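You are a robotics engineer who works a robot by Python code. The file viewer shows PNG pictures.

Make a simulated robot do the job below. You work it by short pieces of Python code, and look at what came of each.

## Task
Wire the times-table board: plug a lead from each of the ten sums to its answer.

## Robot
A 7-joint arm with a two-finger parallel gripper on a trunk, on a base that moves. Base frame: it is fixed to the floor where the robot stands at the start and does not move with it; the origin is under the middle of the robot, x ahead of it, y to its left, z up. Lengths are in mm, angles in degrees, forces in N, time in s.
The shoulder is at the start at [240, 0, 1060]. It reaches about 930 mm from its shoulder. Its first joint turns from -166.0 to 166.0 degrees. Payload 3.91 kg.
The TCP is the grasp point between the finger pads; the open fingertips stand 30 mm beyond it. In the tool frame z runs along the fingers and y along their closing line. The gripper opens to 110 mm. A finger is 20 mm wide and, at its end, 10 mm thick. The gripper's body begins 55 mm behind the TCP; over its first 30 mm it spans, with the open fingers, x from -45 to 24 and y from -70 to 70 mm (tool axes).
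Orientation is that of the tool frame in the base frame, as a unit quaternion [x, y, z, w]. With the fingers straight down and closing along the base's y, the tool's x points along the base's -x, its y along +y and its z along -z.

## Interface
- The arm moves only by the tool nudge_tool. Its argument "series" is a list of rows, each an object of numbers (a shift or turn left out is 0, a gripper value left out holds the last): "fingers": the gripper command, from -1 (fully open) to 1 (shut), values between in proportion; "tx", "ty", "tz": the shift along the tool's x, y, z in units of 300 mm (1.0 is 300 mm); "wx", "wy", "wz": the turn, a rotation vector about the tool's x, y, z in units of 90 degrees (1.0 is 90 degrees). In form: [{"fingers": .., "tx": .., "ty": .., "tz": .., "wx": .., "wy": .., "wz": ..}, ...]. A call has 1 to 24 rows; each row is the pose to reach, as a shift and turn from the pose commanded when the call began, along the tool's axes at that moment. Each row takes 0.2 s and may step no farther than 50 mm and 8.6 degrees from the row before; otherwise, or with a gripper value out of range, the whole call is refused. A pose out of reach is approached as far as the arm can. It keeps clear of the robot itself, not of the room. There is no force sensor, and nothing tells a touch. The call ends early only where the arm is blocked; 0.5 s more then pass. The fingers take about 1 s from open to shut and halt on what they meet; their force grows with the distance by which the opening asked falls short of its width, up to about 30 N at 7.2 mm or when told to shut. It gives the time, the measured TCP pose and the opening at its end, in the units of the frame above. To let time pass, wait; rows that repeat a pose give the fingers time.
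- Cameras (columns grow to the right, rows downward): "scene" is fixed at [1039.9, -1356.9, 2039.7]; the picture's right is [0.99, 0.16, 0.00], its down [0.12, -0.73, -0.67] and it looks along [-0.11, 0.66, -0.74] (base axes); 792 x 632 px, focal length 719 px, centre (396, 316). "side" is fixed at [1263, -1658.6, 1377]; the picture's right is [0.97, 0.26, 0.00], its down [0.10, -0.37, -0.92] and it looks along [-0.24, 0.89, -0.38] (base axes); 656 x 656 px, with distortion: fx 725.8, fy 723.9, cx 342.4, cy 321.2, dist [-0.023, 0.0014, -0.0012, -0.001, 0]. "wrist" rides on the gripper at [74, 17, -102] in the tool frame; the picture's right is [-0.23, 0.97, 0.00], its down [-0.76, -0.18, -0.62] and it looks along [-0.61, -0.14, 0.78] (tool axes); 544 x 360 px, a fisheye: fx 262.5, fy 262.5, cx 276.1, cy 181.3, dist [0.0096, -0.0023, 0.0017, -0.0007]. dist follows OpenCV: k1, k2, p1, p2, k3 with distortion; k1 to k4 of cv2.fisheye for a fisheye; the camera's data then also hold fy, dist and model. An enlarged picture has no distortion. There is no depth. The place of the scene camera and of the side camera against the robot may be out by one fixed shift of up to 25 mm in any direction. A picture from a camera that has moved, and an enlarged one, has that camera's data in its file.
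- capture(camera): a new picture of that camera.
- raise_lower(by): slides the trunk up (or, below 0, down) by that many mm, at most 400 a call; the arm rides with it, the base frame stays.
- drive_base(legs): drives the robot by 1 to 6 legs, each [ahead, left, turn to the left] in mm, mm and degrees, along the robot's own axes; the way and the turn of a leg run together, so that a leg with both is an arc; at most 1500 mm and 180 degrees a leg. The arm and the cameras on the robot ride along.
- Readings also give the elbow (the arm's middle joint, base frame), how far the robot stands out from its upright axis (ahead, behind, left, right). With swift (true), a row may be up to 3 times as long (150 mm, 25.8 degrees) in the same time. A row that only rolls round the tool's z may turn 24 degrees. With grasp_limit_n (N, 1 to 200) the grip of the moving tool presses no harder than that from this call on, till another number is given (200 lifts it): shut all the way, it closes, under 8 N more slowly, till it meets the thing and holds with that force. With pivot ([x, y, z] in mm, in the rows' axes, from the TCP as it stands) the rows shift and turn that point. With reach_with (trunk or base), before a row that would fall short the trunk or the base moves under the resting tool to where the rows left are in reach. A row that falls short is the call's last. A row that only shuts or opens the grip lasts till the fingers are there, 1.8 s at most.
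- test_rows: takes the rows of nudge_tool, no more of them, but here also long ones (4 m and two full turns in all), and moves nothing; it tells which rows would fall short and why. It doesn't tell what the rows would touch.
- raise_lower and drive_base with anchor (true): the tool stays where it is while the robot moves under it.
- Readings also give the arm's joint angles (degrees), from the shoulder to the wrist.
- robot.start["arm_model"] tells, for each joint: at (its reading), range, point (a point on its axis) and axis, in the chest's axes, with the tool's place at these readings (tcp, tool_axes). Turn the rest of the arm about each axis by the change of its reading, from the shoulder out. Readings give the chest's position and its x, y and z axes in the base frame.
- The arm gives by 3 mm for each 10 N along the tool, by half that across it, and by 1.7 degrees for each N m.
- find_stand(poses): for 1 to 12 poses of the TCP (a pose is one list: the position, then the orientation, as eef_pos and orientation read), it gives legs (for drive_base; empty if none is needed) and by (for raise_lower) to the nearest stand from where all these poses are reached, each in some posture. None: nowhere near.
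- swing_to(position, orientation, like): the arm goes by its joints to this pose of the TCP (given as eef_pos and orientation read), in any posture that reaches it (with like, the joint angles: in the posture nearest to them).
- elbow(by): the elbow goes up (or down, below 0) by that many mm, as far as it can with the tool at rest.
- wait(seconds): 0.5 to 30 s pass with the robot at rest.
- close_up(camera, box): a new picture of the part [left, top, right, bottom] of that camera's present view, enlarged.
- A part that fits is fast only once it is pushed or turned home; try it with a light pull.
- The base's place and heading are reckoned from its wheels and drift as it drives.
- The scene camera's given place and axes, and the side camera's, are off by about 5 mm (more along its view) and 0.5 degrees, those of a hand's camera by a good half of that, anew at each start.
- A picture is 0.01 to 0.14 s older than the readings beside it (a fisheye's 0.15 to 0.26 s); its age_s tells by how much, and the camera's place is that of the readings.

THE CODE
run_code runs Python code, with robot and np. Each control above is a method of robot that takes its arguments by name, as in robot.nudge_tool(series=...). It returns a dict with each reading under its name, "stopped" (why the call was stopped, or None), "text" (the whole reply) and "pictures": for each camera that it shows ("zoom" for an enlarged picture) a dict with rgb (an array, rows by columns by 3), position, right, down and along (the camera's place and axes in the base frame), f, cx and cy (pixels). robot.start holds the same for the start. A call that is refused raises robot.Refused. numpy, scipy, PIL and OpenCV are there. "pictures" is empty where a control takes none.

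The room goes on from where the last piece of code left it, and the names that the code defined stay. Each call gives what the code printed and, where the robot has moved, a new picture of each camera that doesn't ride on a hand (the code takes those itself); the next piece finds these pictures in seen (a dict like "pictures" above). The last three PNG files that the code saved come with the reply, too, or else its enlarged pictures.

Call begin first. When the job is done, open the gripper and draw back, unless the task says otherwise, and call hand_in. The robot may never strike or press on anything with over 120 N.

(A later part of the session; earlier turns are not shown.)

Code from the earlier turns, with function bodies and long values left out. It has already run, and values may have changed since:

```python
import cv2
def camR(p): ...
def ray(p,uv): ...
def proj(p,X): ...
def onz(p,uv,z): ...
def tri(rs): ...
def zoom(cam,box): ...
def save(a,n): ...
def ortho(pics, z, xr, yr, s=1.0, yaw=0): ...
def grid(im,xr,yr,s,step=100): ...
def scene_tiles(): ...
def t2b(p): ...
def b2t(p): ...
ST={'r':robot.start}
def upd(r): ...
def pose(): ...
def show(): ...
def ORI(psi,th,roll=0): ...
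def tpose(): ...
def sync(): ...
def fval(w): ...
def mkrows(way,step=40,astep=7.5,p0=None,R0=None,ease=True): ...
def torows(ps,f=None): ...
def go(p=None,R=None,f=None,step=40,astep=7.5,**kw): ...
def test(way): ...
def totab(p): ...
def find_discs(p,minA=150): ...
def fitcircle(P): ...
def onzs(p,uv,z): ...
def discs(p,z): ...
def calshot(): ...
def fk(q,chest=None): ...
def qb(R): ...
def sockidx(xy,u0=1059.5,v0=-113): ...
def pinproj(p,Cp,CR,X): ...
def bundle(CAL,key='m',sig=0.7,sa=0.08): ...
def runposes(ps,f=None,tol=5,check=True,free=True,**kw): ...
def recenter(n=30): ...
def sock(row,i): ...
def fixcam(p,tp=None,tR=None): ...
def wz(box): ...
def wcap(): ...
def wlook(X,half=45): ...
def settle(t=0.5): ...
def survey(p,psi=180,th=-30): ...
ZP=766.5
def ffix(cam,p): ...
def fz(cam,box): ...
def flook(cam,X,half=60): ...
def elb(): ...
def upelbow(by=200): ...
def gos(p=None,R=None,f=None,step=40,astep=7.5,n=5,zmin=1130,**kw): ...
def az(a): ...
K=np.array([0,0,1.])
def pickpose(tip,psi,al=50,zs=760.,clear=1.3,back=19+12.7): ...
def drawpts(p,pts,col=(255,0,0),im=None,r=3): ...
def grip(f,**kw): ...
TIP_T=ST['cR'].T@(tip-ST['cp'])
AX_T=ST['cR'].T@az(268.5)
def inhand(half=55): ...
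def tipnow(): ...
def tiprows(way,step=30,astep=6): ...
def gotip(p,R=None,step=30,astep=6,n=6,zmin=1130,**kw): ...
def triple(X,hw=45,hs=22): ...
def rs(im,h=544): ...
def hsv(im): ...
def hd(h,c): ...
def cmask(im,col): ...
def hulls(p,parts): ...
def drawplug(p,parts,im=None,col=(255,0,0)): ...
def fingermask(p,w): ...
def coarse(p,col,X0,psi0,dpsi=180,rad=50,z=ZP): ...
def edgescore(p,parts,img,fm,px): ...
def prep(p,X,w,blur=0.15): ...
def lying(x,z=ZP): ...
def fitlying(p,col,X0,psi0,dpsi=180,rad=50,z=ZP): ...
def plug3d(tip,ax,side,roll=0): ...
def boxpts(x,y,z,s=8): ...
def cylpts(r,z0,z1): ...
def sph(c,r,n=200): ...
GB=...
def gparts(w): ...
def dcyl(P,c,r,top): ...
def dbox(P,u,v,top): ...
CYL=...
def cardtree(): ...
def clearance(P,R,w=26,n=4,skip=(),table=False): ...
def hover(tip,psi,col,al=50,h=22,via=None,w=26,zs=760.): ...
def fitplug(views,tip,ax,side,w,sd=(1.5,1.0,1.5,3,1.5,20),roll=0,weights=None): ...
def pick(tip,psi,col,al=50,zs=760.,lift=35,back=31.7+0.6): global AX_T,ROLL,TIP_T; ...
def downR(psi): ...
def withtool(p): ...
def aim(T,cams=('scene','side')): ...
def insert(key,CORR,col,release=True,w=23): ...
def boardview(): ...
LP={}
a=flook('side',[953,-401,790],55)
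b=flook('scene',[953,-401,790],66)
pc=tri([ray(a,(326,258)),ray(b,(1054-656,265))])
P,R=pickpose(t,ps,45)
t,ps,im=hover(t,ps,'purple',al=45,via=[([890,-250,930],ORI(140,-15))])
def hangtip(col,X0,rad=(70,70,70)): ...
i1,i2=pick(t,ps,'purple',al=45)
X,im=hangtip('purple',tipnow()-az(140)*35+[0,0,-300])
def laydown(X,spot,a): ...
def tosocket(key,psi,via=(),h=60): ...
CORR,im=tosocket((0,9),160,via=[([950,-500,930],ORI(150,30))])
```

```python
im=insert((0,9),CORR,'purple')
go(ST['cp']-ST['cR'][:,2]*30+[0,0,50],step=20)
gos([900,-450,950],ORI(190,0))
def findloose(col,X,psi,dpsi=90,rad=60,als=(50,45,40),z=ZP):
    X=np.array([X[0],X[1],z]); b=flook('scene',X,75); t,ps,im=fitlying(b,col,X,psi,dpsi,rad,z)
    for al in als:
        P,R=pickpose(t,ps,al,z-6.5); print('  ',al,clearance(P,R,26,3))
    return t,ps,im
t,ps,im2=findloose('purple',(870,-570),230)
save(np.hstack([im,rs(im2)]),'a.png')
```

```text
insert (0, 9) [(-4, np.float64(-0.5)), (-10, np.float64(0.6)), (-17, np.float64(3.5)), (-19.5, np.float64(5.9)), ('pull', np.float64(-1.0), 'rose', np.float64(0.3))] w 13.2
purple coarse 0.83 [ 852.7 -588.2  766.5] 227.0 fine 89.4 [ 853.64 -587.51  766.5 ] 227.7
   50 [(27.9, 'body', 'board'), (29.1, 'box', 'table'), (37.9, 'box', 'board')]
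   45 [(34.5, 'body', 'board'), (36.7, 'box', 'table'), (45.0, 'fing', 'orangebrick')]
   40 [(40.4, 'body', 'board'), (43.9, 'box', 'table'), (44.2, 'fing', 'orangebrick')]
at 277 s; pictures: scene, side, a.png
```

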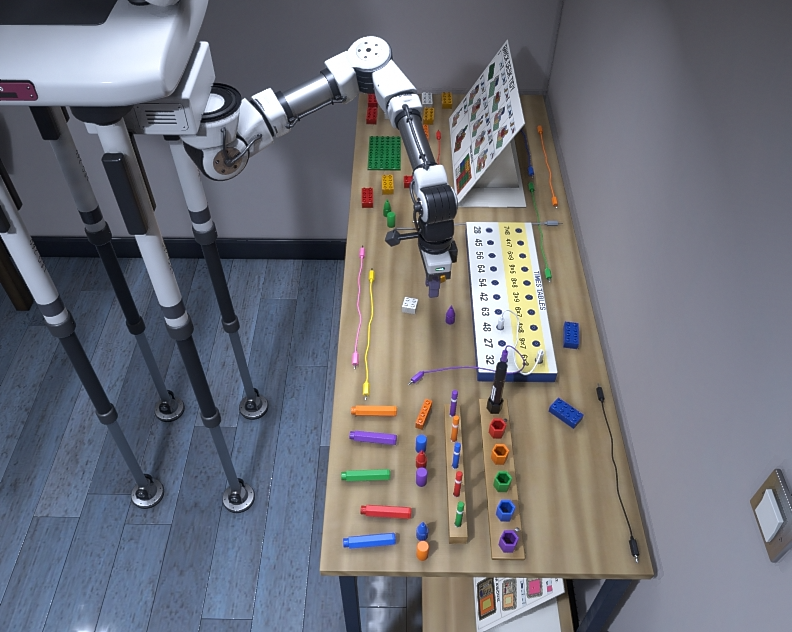

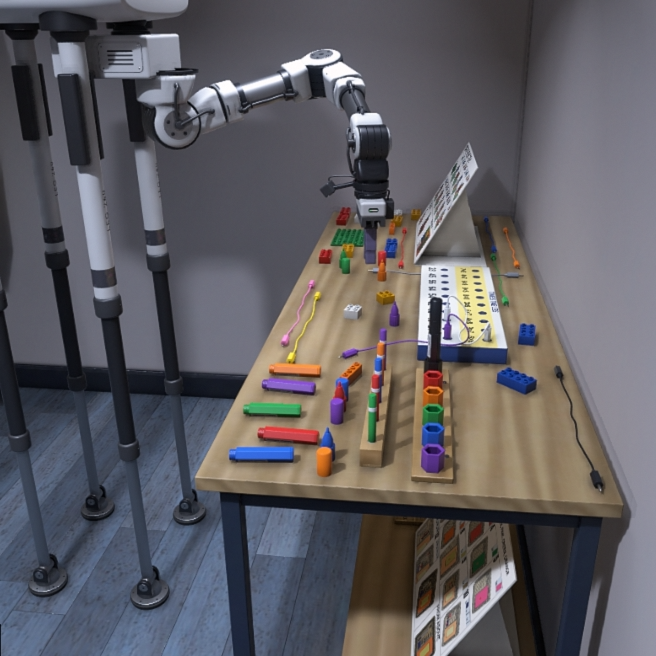

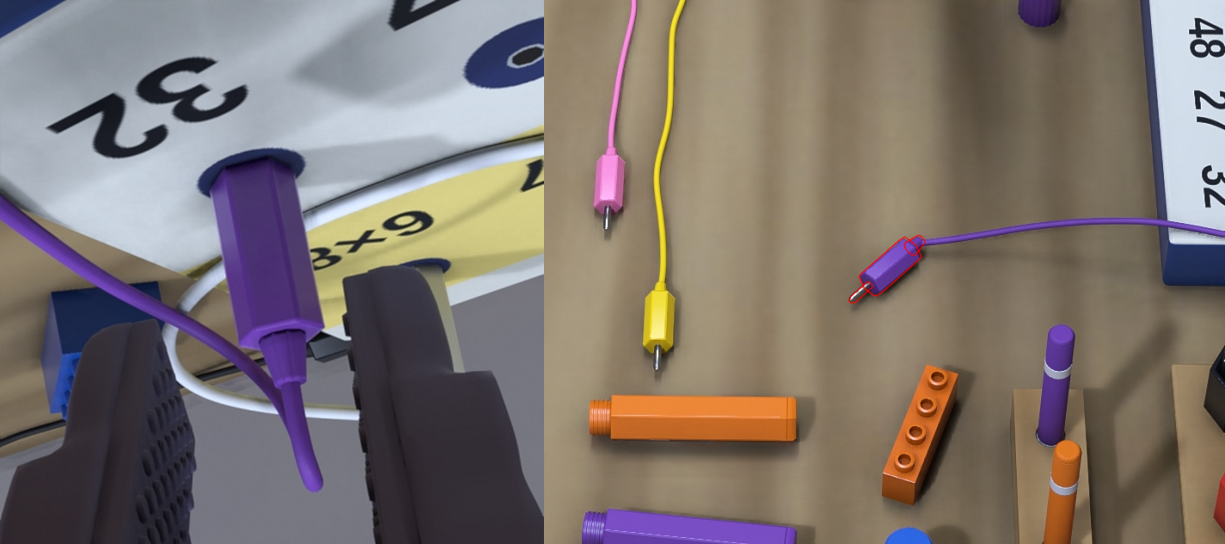

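```python
t,ps,im=hover(t,ps,'purple')
i1,i2=pick(t,ps,'purple'); save(np.hstack([i1,i2]),'a.png')
CORR,im=tosocket((1,7),165,via=[([930,-545,890],ORI(215,-10)),([1060,-525,970],downR(185))],h=90); save(im,'b.png')
```

```text
clear [(27.9, 'body', 'board'), (29.1, 'box', 'table'), (37.9, 'box', 'board'), (41.3, 'wrist', 'plug07')]
purple coarse 0.53 [ 850.87 -587.21  766.5 ] 224.66876813820488 fine 102.6 [ 851.88 -587.38  766.5 ] 226.0
t 284.4 tcp(table) [ 886.96 -551.26  808.3 ] z [-0.52 -0.56 -0.65] x [-0.43 -0.48  0.76] w 25.9 q [-18.0, 93.0, 129.4, 81.3, -163.6, -55.7, -66.5] elbow [ 809.82 -212.94 1158.1 ] base [261.5, -259.9, 8.4] trunk [-676.0, 7.0] stop None
purple coarse 0.62 [ 852.17 -587.1   766.5 ] 226.04935641621628 fine 97.2 [ 852.91 -586.31  766.5 ] 226.1
down e [ 0.6   0.43 -0.74] plug moved [1.04 1.07 0.  ] 0.0
w 12.8
  fit [ 0.52  0.04  0.56 -0.99 -0.56 -3.92] score 38.7
held [13.29 -0.25 51.34] [ 0.63 -0.01  0.78] w 12.8
clear [(21.5, 'fing', 'plug07'), (23.7, 'body', 'plug07'), (32.1, 'cam', 'purplecone'), (46.1, 'body', 'plug09')]
  fit [-0.2  -0.3   0.2   1.05  0.94 11.81] score 123.9
disc False [0. 0. 0.] tip-T [-0.29  0.27  6.2 ] pred [0. 0. 6.] axis [-0.01  0.02 -1.  ]
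t 301.0 tcp(table) [1115.96 -440.39  849.3 ] z [ 0.61 -0.16 -0.77] x [-0.75  0.21 -0.63] w 12.6 q [-29.5, 91.5, 114.4, 89.1, -51.6, -43.2, -68.1] elbow [ 789.42 -144.47 1155.4 ] base [261.5, -259.9, 8.4] trunk [-676.0, 7.0] stop None
at 301 s; pictures: scene, side, a.png, b.png
```

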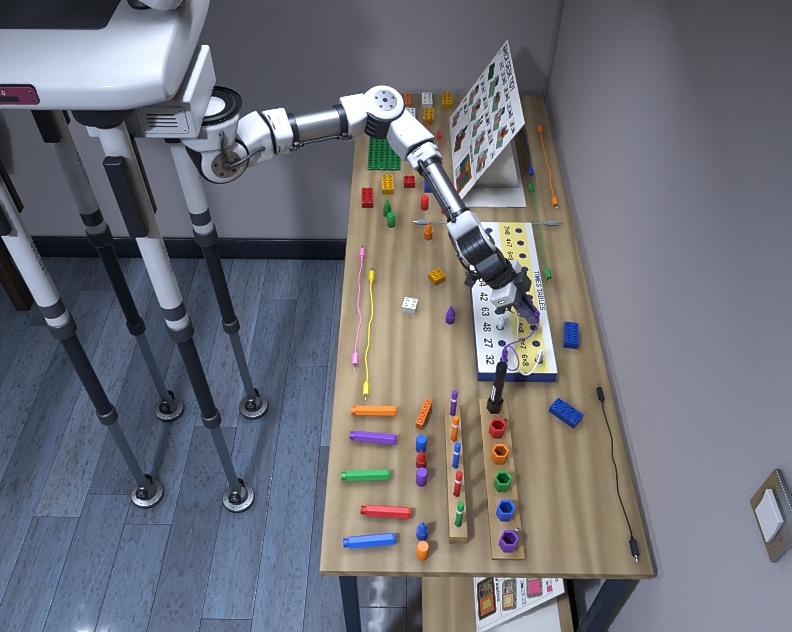

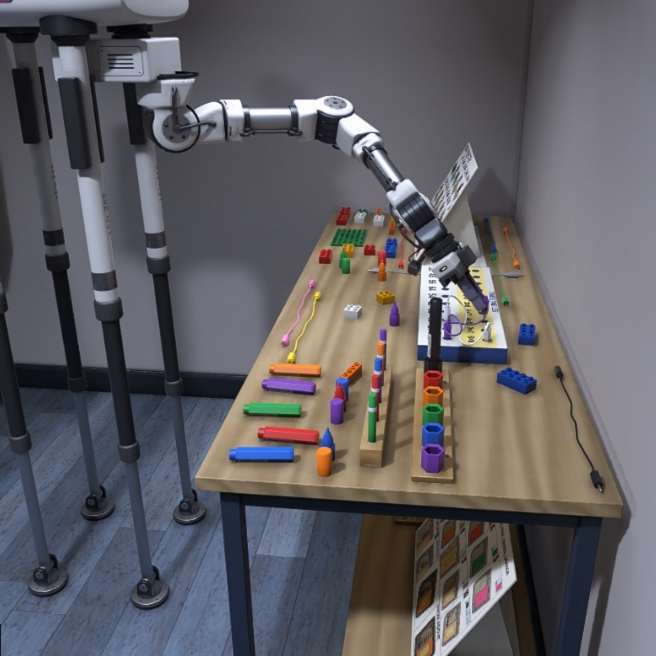

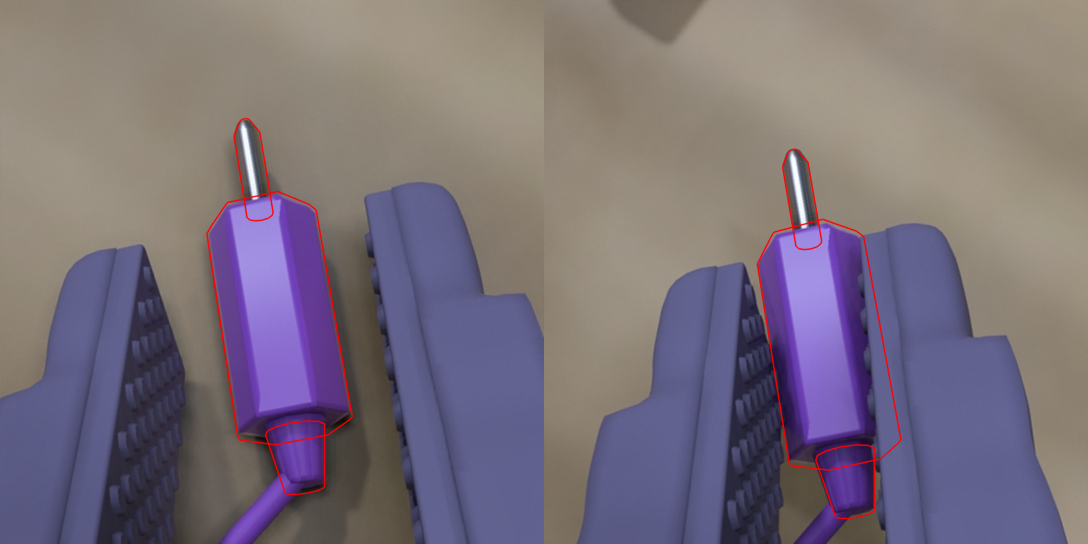

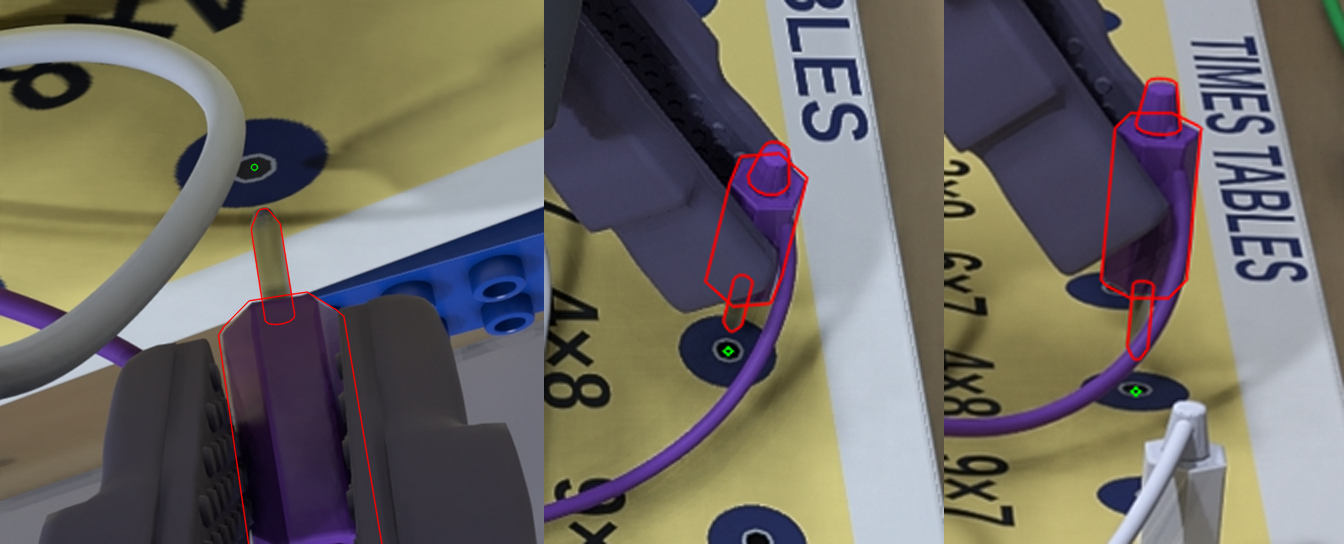

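```python
im=insert((1,7),CORR,'purple')
go(ST['cp']-ST['cR'][:,2]*30+[0,0,50],step=20)
gos([880,-400,960],ORI(200,0))
def boardview(i0=0,i1=9):
    c=(sock(0,i0)+sock(1,i1))/2+[0,0,15]; k=(i1-i0+3)/12
    return np.hstack([flook('scene',c,max(66,125*k))['rgb'][:,100:692],flook('side',c,max(55,70*k))['rgb'][:632]])
save(np.hstack([rs(im,632),boardview(4,9)]),'a.png')
```

```text
insert (1, 7) [(-4, np.float64(-0.3)), (-10, np.float64(2.9)), (-17, np.float64(3.7)), (-19.5, np.float64(5.5)), ('pull', np.float64(-1.4), 'rose', np.float64(0.3))] w 12.6
at 316 s; pictures: scene, side, a.png
```

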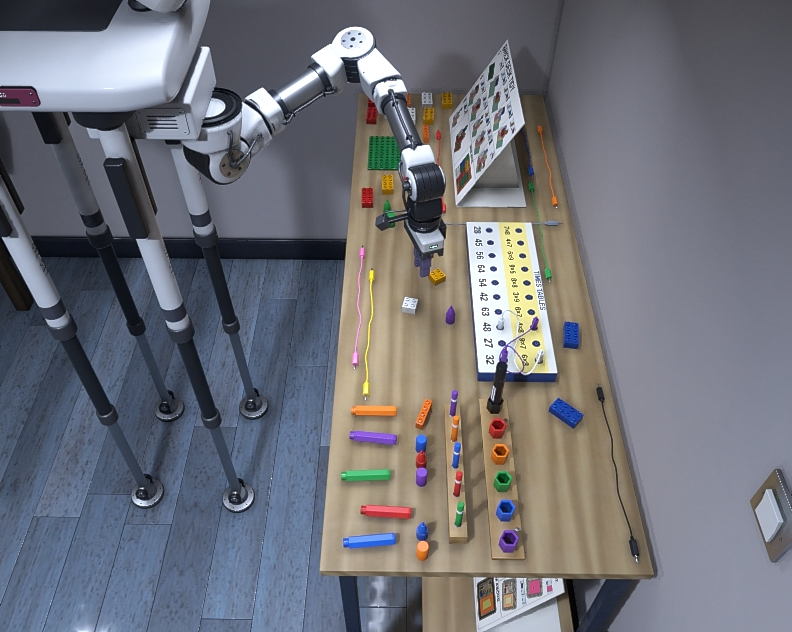

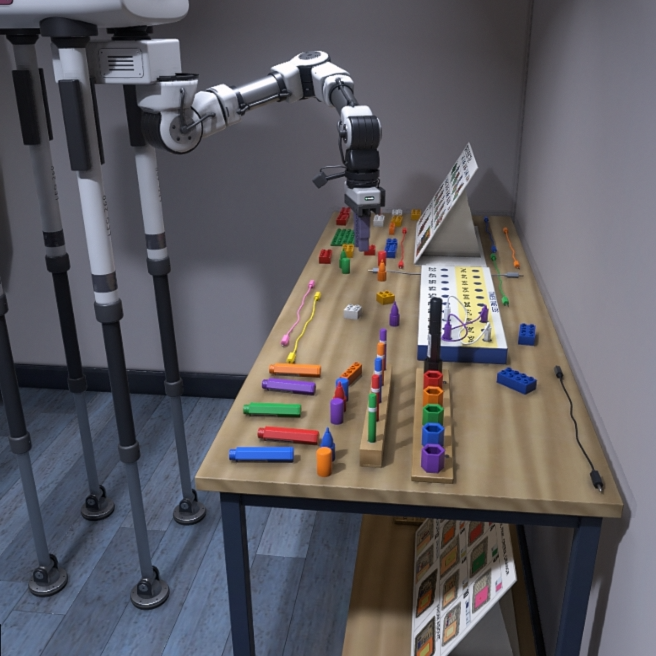

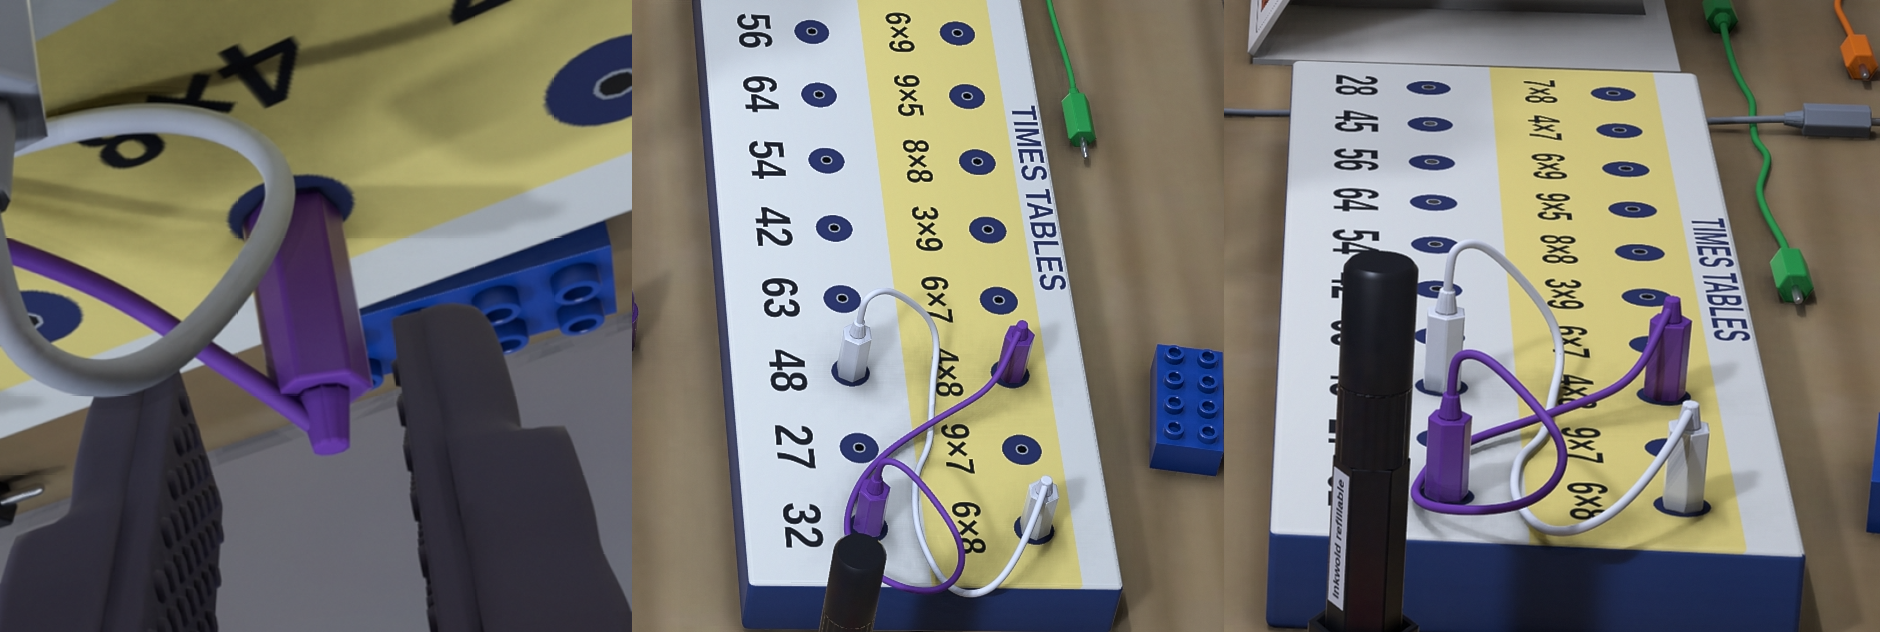

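```python
t,ps=LP['yelR']
t,ps,im=hover(t,ps,'yellow',via=[([820,-500,930],ORI(230,-22))])
i1,i2=pick(t,ps,'yellow')
gotip([770,-560,860],ORI(262,-28),step=20); show()
gotip([785,-450,960],ORI(220,0),step=20)
gotip([790,-350,1040],ORI(190,8),step=18)
gotip([790,-330,1125],ORI(180,10),step=15); settle(2); show()
X,im=hangtip('yellow',tipnow()-az(180)*35+[0,0,-295]); save(np.hstack([rs(i2,500),im]),'a.png')
```

```text
clear [(29.1, 'box', 'table'), (30.2, 'fing', 'barrels'), (45.2, 'body', 'table'), (67.7, 'flange', 'table')]
yellow coarse 0.86 [ 762.55 -628.41  766.5 ] 270.0704172742753 fine 97.5 [ 762.17 -627.49  766.5 ] 269.7
t 322.7 tcp(table) [ 762.79 -580.42  810.6 ] z [ 0.   -0.77 -0.64] x [ 0.   -0.64  0.77] w 25.7 q [-47.6, 69.1, 117.0, 126.0, -63.3, -32.6, -172.2] elbow [ 707.08  -72.31 1007.5 ] base [261.5, -259.9, 8.4] trunk [-667.0, 15.0] stop None
yellow coarse 0.90 [ 761.67 -628.79  766.5 ] 269.7408212747507 fine 100.0 [ 761.75 -627.98  766.5 ] 269.8
down e [0.17 0.07 0.56] plug moved [-0.42 -0.49  0.  ] 0.1
w 12.9
  fit [ 0.14  0.29  0.48 -0.77 -0.03  0.05] score 44.0
held [14.47  0.27 52.44] [ 0.63 -0.    0.77] w 12.8
t 330.7 tcp(table) [ 774.23 -522.78  899.7 ] z [-0.06 -0.46 -0.88] x [-0.12 -0.87  0.47] w 12.8 q [-38.6, 105.9, 110.6, 131.6, -94.9, -36.6, -168.1] elbow [ 753.76 -104.97 1237.  ] base [261.5, -259.9, 8.4] trunk [-667.0, 15.0] stop None
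t 339.8 tcp(table) [ 795.14 -329.45 1179.5 ] z [ 0.18  0.   -0.98] x [-0.98 -0.   -0.18] w 12.9 q [-63.8, 107.3, 56.7, 128.4, -115.2, -100.1, -71.7] elbow [ 636.38   -4.82 1279.3 ] base [261.5, -259.9, 8.4] trunk [-667.0, 15.0] stop None
hang [ 847.5  -326.88  845.62] score 1.60 offset [  57.5     3.12 -279.38]
at 340 s; pictures: scene, side, a.png
```

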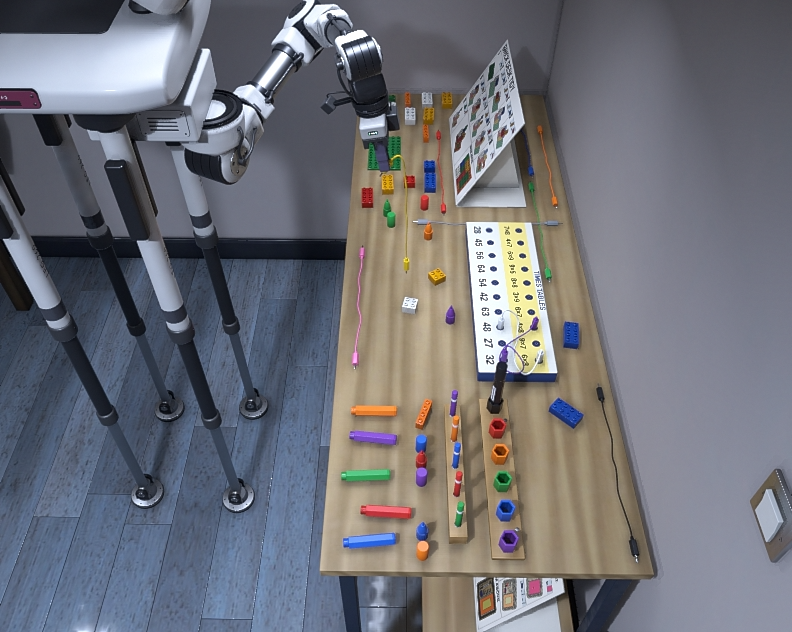

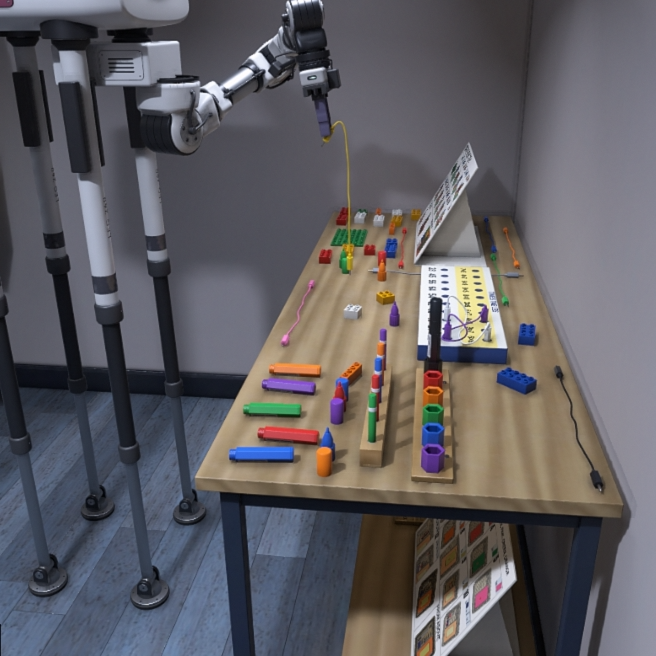

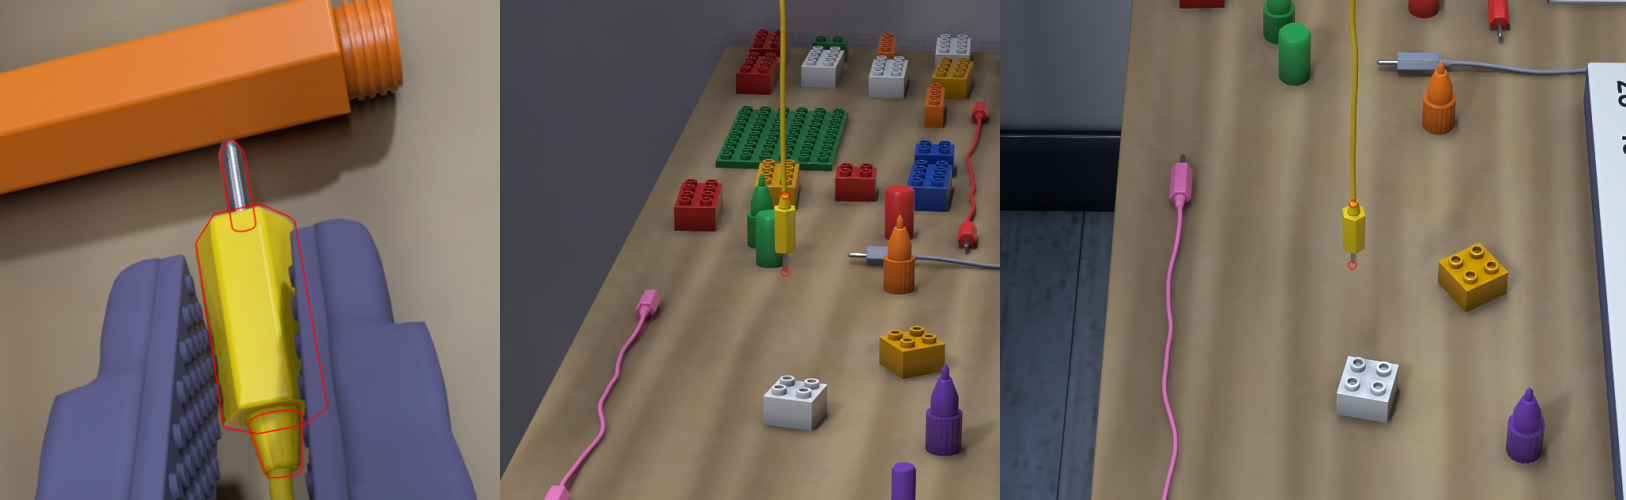

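```python
laydown(X,(862,-592),90)
CORR,im=tosocket((0,8),178,via=[([950,-480,935],ORI(175,28))],h=75); save(im,'b.png')
```

```text
laid; tip at [ 804.5  -490.12  969.38]
clear [(12.8, 'fing', 'plug07'), (13.6, 'fing', 'plug09'), (54.6, 'body', 'purplecone'), (61.2, 'body', 'plug07')]
  fit [ 0.1  -0.31  0.38  0.94  0.03  0.97] score 124.8
disc False [0. 0. 0.] tip-T [-0.12 -0.29  5.9 ] pred [0. 0. 6.] axis [-0.02  0.   -1.  ]
t 364.3 tcp(table) [1040.55 -491.7   851.9 ] z [ 0.63 -0.02 -0.77] x [-0.77  0.03 -0.63] w 12.9 q [-3.3, 117.6, 146.5, 101.9, -53.0, -38.0, -122.0] elbow [ 793.21 -297.01 1294.5 ] base [261.5, -259.9, 8.4] trunk [-667.0, 15.0] stop None
at 364 s; pictures: scene, side, b.png
```

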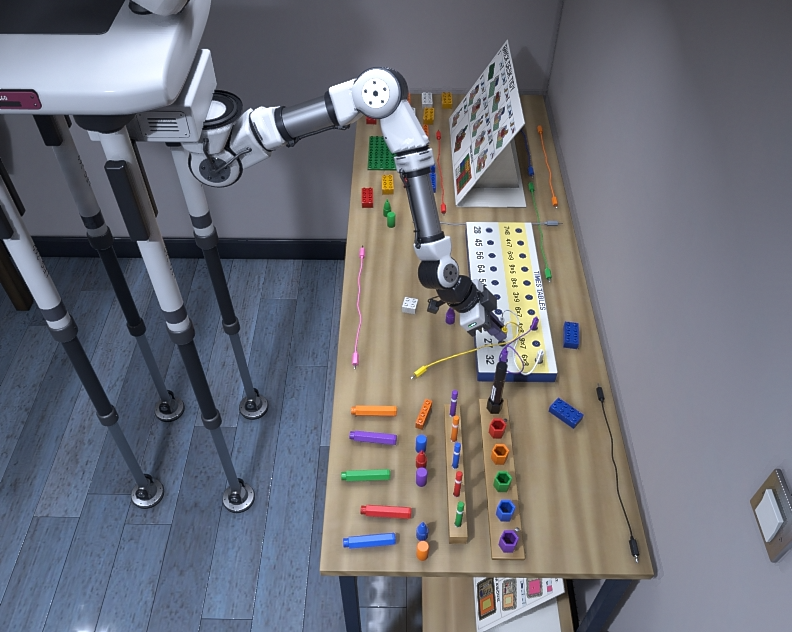

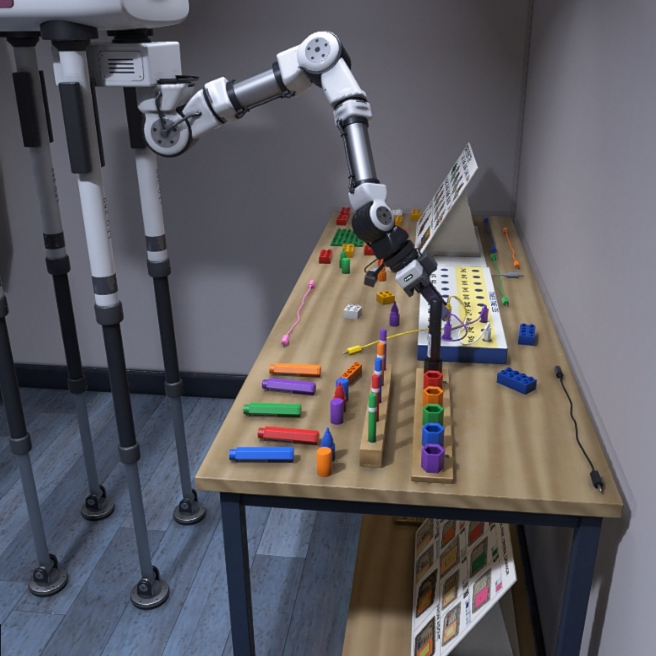

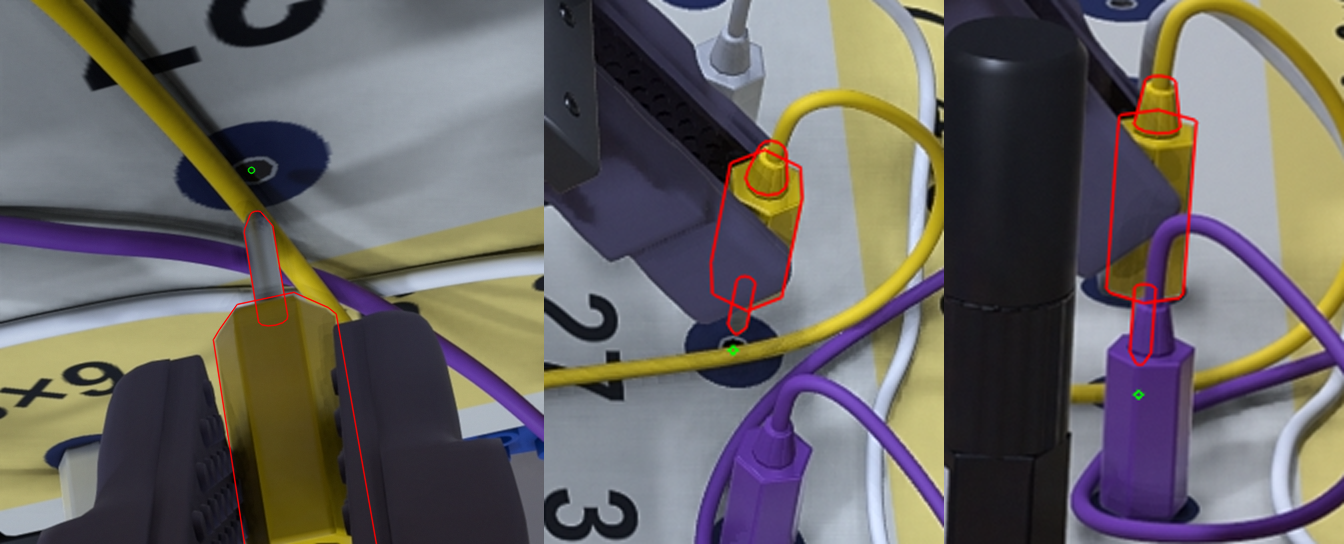

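```python
T=sock(0,8)
def sweep(T,a,b,h=1.0):
    gotip(T+[a[0],a[1],6],step=8,zmin=0); gotip(T+[a[0],a[1],h],step=4,zmin=0,free=False)
    gotip(T+[b[0],b[1],h],step=4,zmin=0,free=False); settle()
    gotip(T+[b[0]*0.6,b[1]*0.6,h+0.5],step=4,zmin=0,free=False); gotip(T+[0,0,4.5],step=4,zmin=0)
print(clearance(T+[2,-17,1]-ST['cR']@TIP_T,ST['cR'],13,skip=('board',)))
sweep(T,(-1,6),(2,-17))
CORR,im=aim(T); save(im,'b.png')
```

```text
[(5.4, 'fing', 'plug09'), (36.1, 'fing', 'plug07'), (49.5, 'body', 'pen'), (63.2, 'fing', 'plug19')]
  fit [-0.02 -0.21  0.52  0.96 -0.11  0.51] score 120.5
disc False [0. 0. 0.] tip-T [ 0.   -0.27  4.52] pred [0.  0.  4.5] axis [-0.02 -0.   -1.  ]
at 370 s; pictures: scene, side, b.png
```

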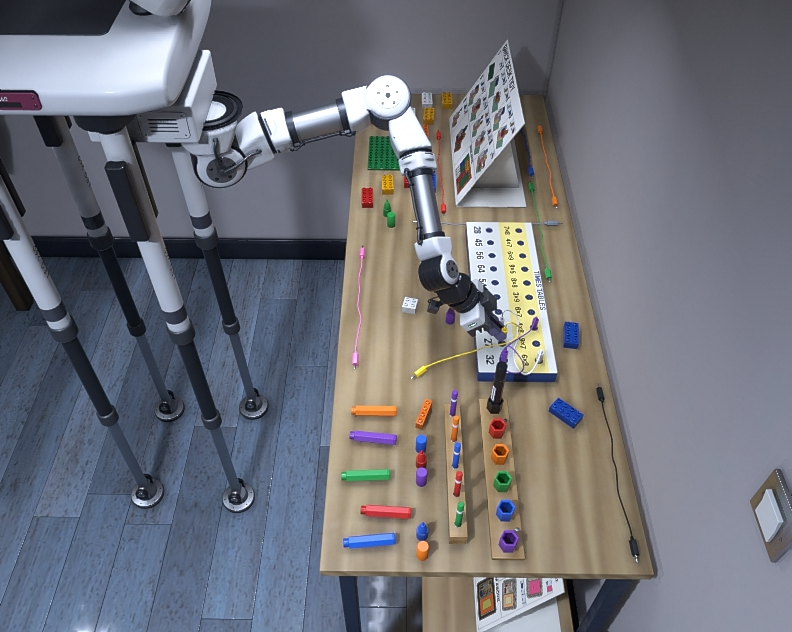

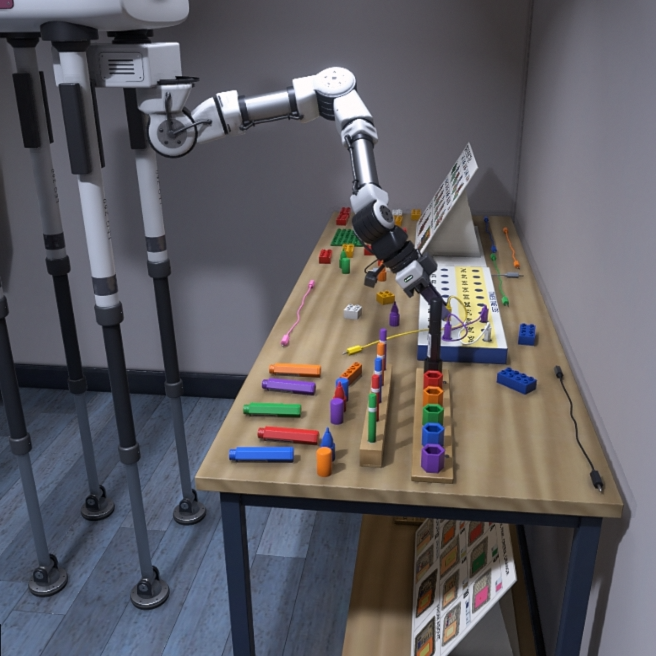

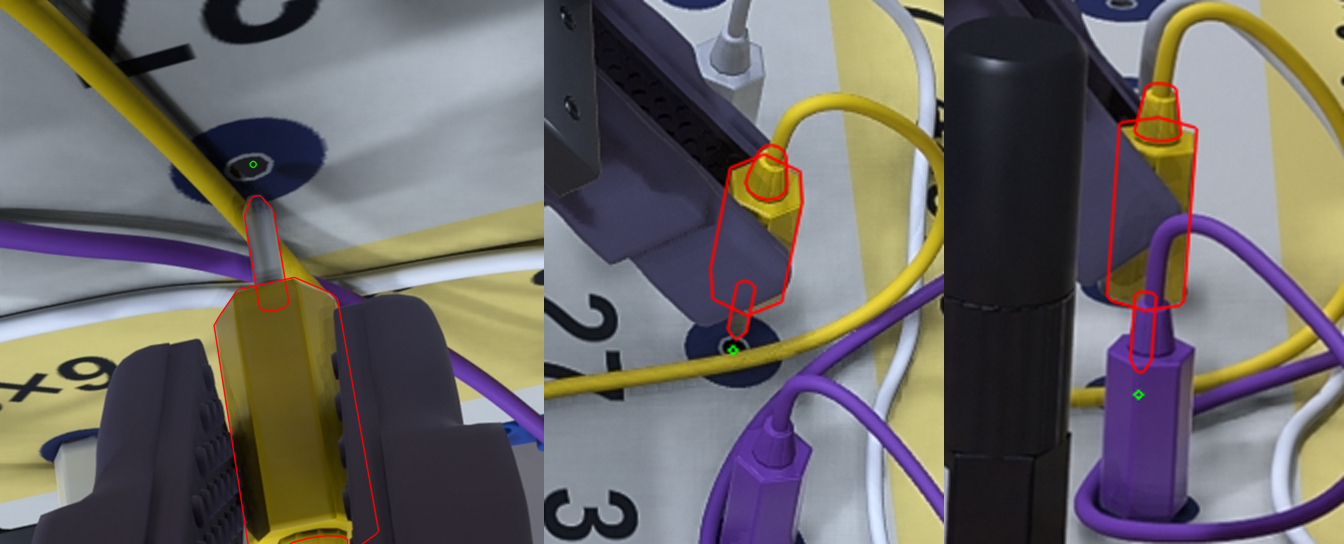

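```python
for psi in (155,145,135): R=downR(psi); print(psi,clearance(T-[0,0,14]-R@TIP_T,R,23,skip=('board',)))
gotip(T+[0,0,8],step=5,zmin=0); gotip(T+[0,0,8],downR(145),zmin=0); gotip(T+[0,0,5],step=4,zmin=0)
CORR,im=aim(T); save(im,'b.png'); show()
```

```text
155 [(7.5, 'fing', 'plug07'), (17.8, 'fing', 'plug09'), (27.1, 'cam', 'purplecone'), (49.8, 'body', 'plug07')]
145 [(3.4, 'fing', 'plug07'), (19.9, 'fing', 'plug09'), (24.2, 'cam', 'purplecone'), (45.1, 'body', 'plug07')]
135 [(0.0, 'fing', 'plug07'), (22.8, 'fing', 'plug09'), (26.4, 'cam', 'purplecone'), (41.2, 'body', 'plug07')]
  fit [-0.22 -0.27 -0.    0.49 -0.04 -1.4 ] score 109.2
disc False [0. 0. 0.] tip-T [-0.38 -0.09  5.22] pred [0. 0. 5.] axis [-0.01  0.   -1.  ]
t 374.0 tcp(table) [1043.52 -480.62  850.1 ] z [ 0.52 -0.36 -0.77] x [-0.63  0.45 -0.63] w 12.9 q [-27.6, 104.6, 126.4, 101.8, -49.4, -25.4, -71.9] elbow [ 786.48 -156.67 1224.3 ] base [261.5, -259.9, 8.4] trunk [-667.0, 15.0] stop None
at 374 s; pictures: scene, side, b.png
```

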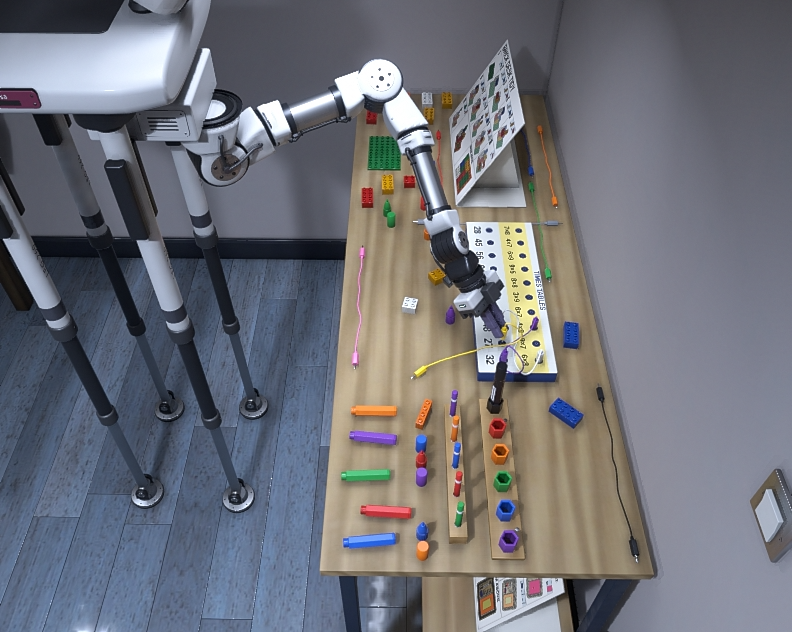

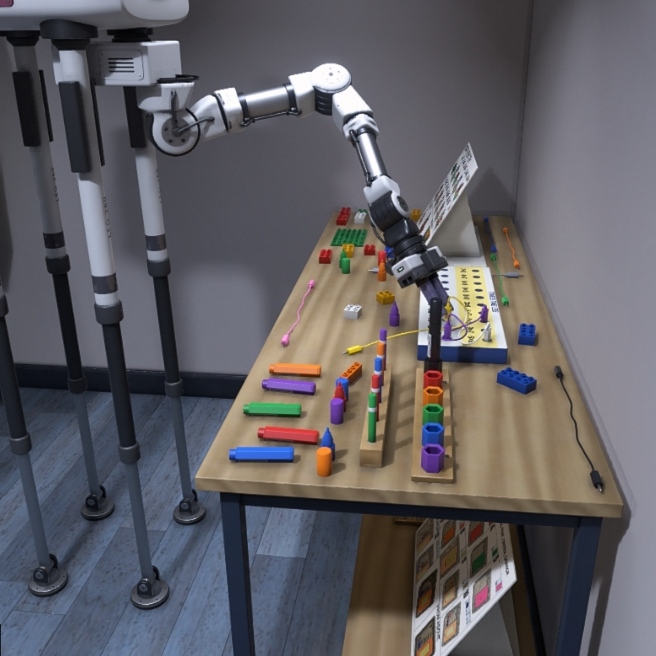

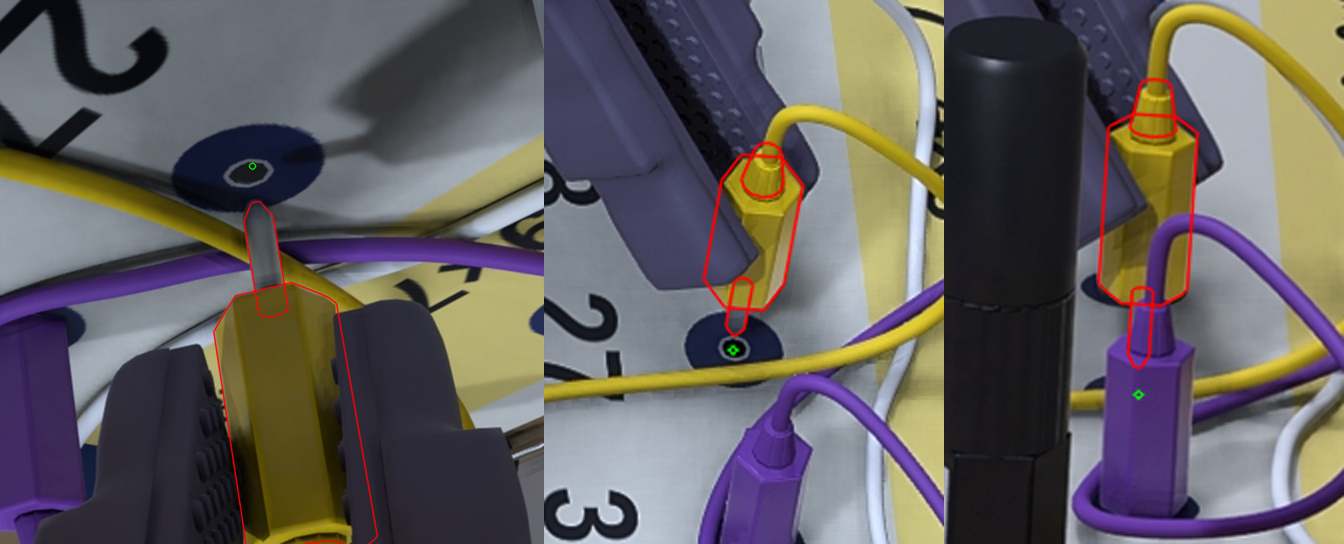

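```python
def finddisc(W,T):
    im=cv2.GaussianBlur(W['rgb'].astype(np.float32),(0,0),1.0); g=np.log(im[...,0]+im[...,1]+10)
    a=np.linspace(0,2*np.pi,90,endpoint=False); c=np.c_[np.cos(a),np.sin(a),0*a]
    def samp(X):
        uv=proj(W,X.reshape(-1,3)).astype(np.float32); return cv2.remap(g,uv[:,0].reshape(-1,90),uv[:,1].reshape(-1,90),cv2.INTER_LINEAR,borderMode=cv2.BORDER_REPLICATE)
    best=np.zeros(3)
    for rad,st,dl in ((4,0.4,0.6),(0.5,0.1,0.25)):
        G=best+np.array([[x,y,0] for x in np.arange(-rad,rad+.01,st) for y in np.arange(-rad,rad+.01,st)])
        d=samp(T+G[:,None]+c*(9.0+dl))-samp(T+G[:,None]+c*(9.0-dl)); s=np.tanh(d/0.7).mean(1); best=G[np.argmax(s)]
    return T+best,s.max()
def aim(T,cams=('scene','side')):
    settle(); W=wlook(T+[0,0,16],50); sh=np.zeros(3)
    X,sc=finddisc(W,T)
    if sc>0.2:
        o,d=ray(W,proj(W,X)[0]); v=T-o; sh=v-d*(v@d); W['position']=W['position']+sh; W['tp']=W['tp']+sh
    views=[W]+[withtool(flook(c,T+[0,0,22],66 if c=='scene' else 55)) for c in cams]
    t,a,rl,ims=fitplug(views,tipnow()+sh,ST['cR']@AX_T,ST['cR'][:,1],ST['r']['width'],roll=ROLL,sd=(1,0.7,1.2,2,1,10))
    print('disc %.2f'%sc,sh,'tip-T',t-T,'pred',tipnow()-T,'axis',a)
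    out=[drawpts(W,[T],(0,255,0),ims[0])]
    for p,im in zip(views[1:],ims[1:]):
        c=proj(p,T+[0,0,22])[0].astype(int); c=np.clip(c,136,[im.shape[1]-136,im.shape[0]-136]); im=drawpts(p,[T],(0,255,0),im,2)
        out.append(cv2.resize(im[c[1]-136:c[1]+136,c[0]-100:c[0]+100],None,fx=2,fy=2,interpolation=cv2.INTER_CUBIC))
    return t-tipnow(),np.hstack(out)
CORR,im=aim(T); assert np.abs(CORR).max()<1.5
im=insert((0,8),CORR,'yellow',w=20)
go(ST['cp']-ST['cR'][:,2]*30+[0,0,50],step=20)
gos([900,-430,950],ORI(185,0))
t,ps,im2=findloose('yellow',(870,-570),230)
save(np.hstack([im,rs(im2)]),'a.png')
```

```text
fit [-0.14 -0.26 -0.13  0.7   0.15  1.75] score 108.4
disc 0.80 [ 0.24  0.61 -0.36] tip-T [-0.27  0.75  4.78] pred [0. 0. 5.] axis [-0.01  0.01 -1.  ]
insert (0, 8) [(-4, np.float64(0.0)), (-10, np.float64(1.1)), (-17, np.float64(2.9)), (-19.5, np.float64(4.8)), ('pull', np.float64(-2.0), 'rose', np.float64(0.4))] w 12.9
yellow coarse 0.88 [ 858.64 -571.16  766.5 ] 224.0 fine 88.3 [ 858.69 -570.54  766.5 ] 223.9
   50 [(22.4, 'body', 'board'), (29.1, 'box', 'table'), (29.3, 'box', 'board')]
   45 [(29.0, 'body', 'board'), (36.7, 'box', 'table'), (38.0, 'box', 'board')]
   40 [(35.1, 'body', 'board'), (43.9, 'box', 'table'), (45.9, 'box', 'board')]
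at 389 s; pictures: scene, side, a.png
```

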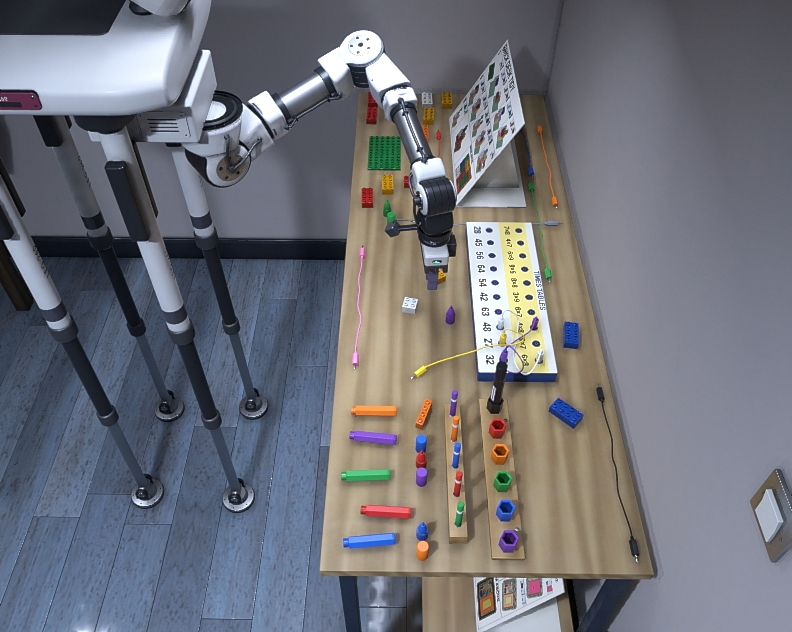

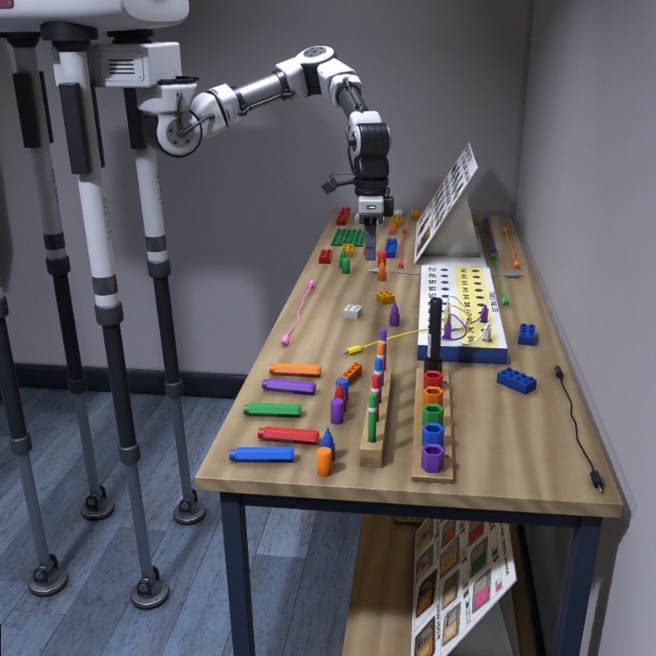

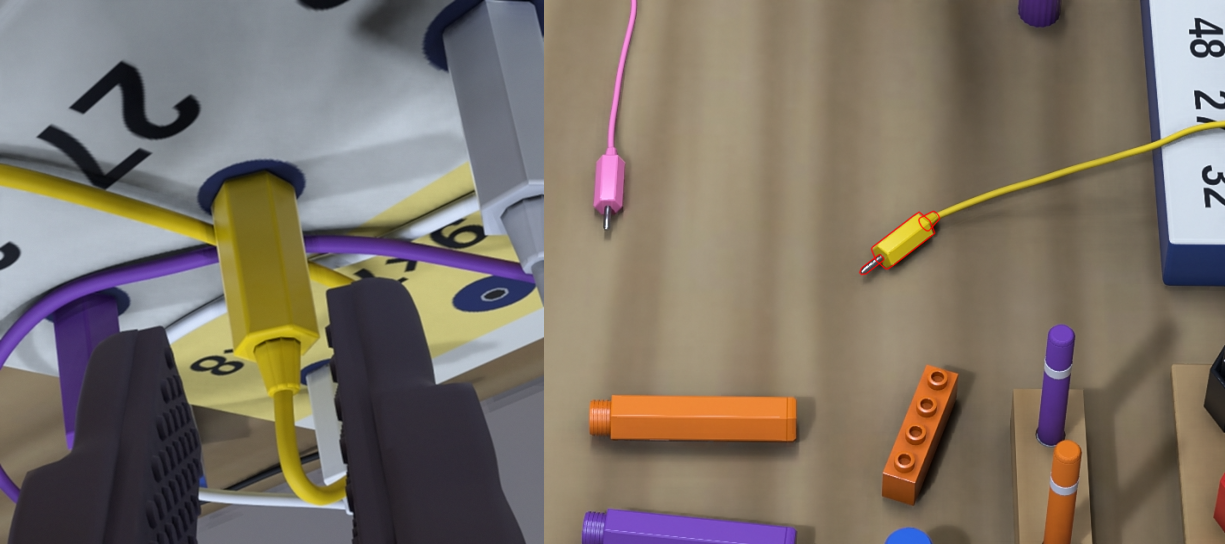

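```python
t,ps,im=hover(t,ps,'yellow')
i1,i2=pick(t,ps,'yellow'); save(np.hstack([i1,i2]),'a.png')
CORR,im=tosocket((1,5),180,via=[([930,-540,900],ORI(212,-10)),([1050,-520,975],downR(190)),([1140,-505,950],downR(180)),([1150,-420,915],downR(180))],h=60); save(im,'b.png')
```

```text
clear [(22.4, 'body', 'board'), (29.1, 'box', 'table'), (29.3, 'box', 'board'), (34.4, 'wrist', 'plug07')]
yellow coarse 0.61 [ 857.97 -570.15  766.5 ] 220.92184614435308 fine 101.7 [ 859.22 -570.66  766.5 ] 223.7
t 395.2 tcp(table) [ 893.56 -536.87  810.  ] z [-0.56 -0.53 -0.64] x [-0.46 -0.45  0.77] w 25.8 q [-18.2, 92.2, 128.7, 78.2, -161.6, -61.3, -64.2] elbow [ 813.15 -208.28 1153.5 ] base [261.5, -259.9, 8.4] trunk [-677.0, 5.0] stop None
yellow coarse 0.60 [ 857.01 -570.27  766.5 ] 220.7290600806502 fine 98.6 [ 858.78 -570.52  766.5 ] 223.7
down e [0.19 0.96 0.46] plug moved [-0.44  0.14  0.  ] -0.1
w 13.3
  fit [-0.07  0.44  0.35  0.05 -0.63 -7.33] score 45.6
held [14.59  0.11 51.72] [ 0.64 -0.01  0.77] w 13.3
clear [(27.4, 'body', 'plug07'), (48.0, 'cam', 'purplecone'), (58.2, 'fing', 'plug17'), (63.8, 'fing', 'plug07')]
  fit [ 0.51  0.12  0.91  0.38 -0.48 11.47] score 133.1
disc 0.87 [ 0.15 -0.26  0.28] tip-T [ 0.86 -0.39  5.77] pred [0. 0. 6.] axis [-0.01 -0.01 -1.  ]
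t 413.4 tcp(table) [1115.89 -352.92  851.4 ] z [ 0.64  0.01 -0.76] x [-0.76  0.01 -0.64] w 13.3 q [-36.5, 93.4, 115.5, 93.1, -47.3, -49.0, -80.5] elbow [ 770.76 -106.29 1164.5 ] base [261.5, -259.9, 8.4] trunk [-671.0, 11.0] stop None
at 414 s; pictures: scene, side, a.png, b.png
```

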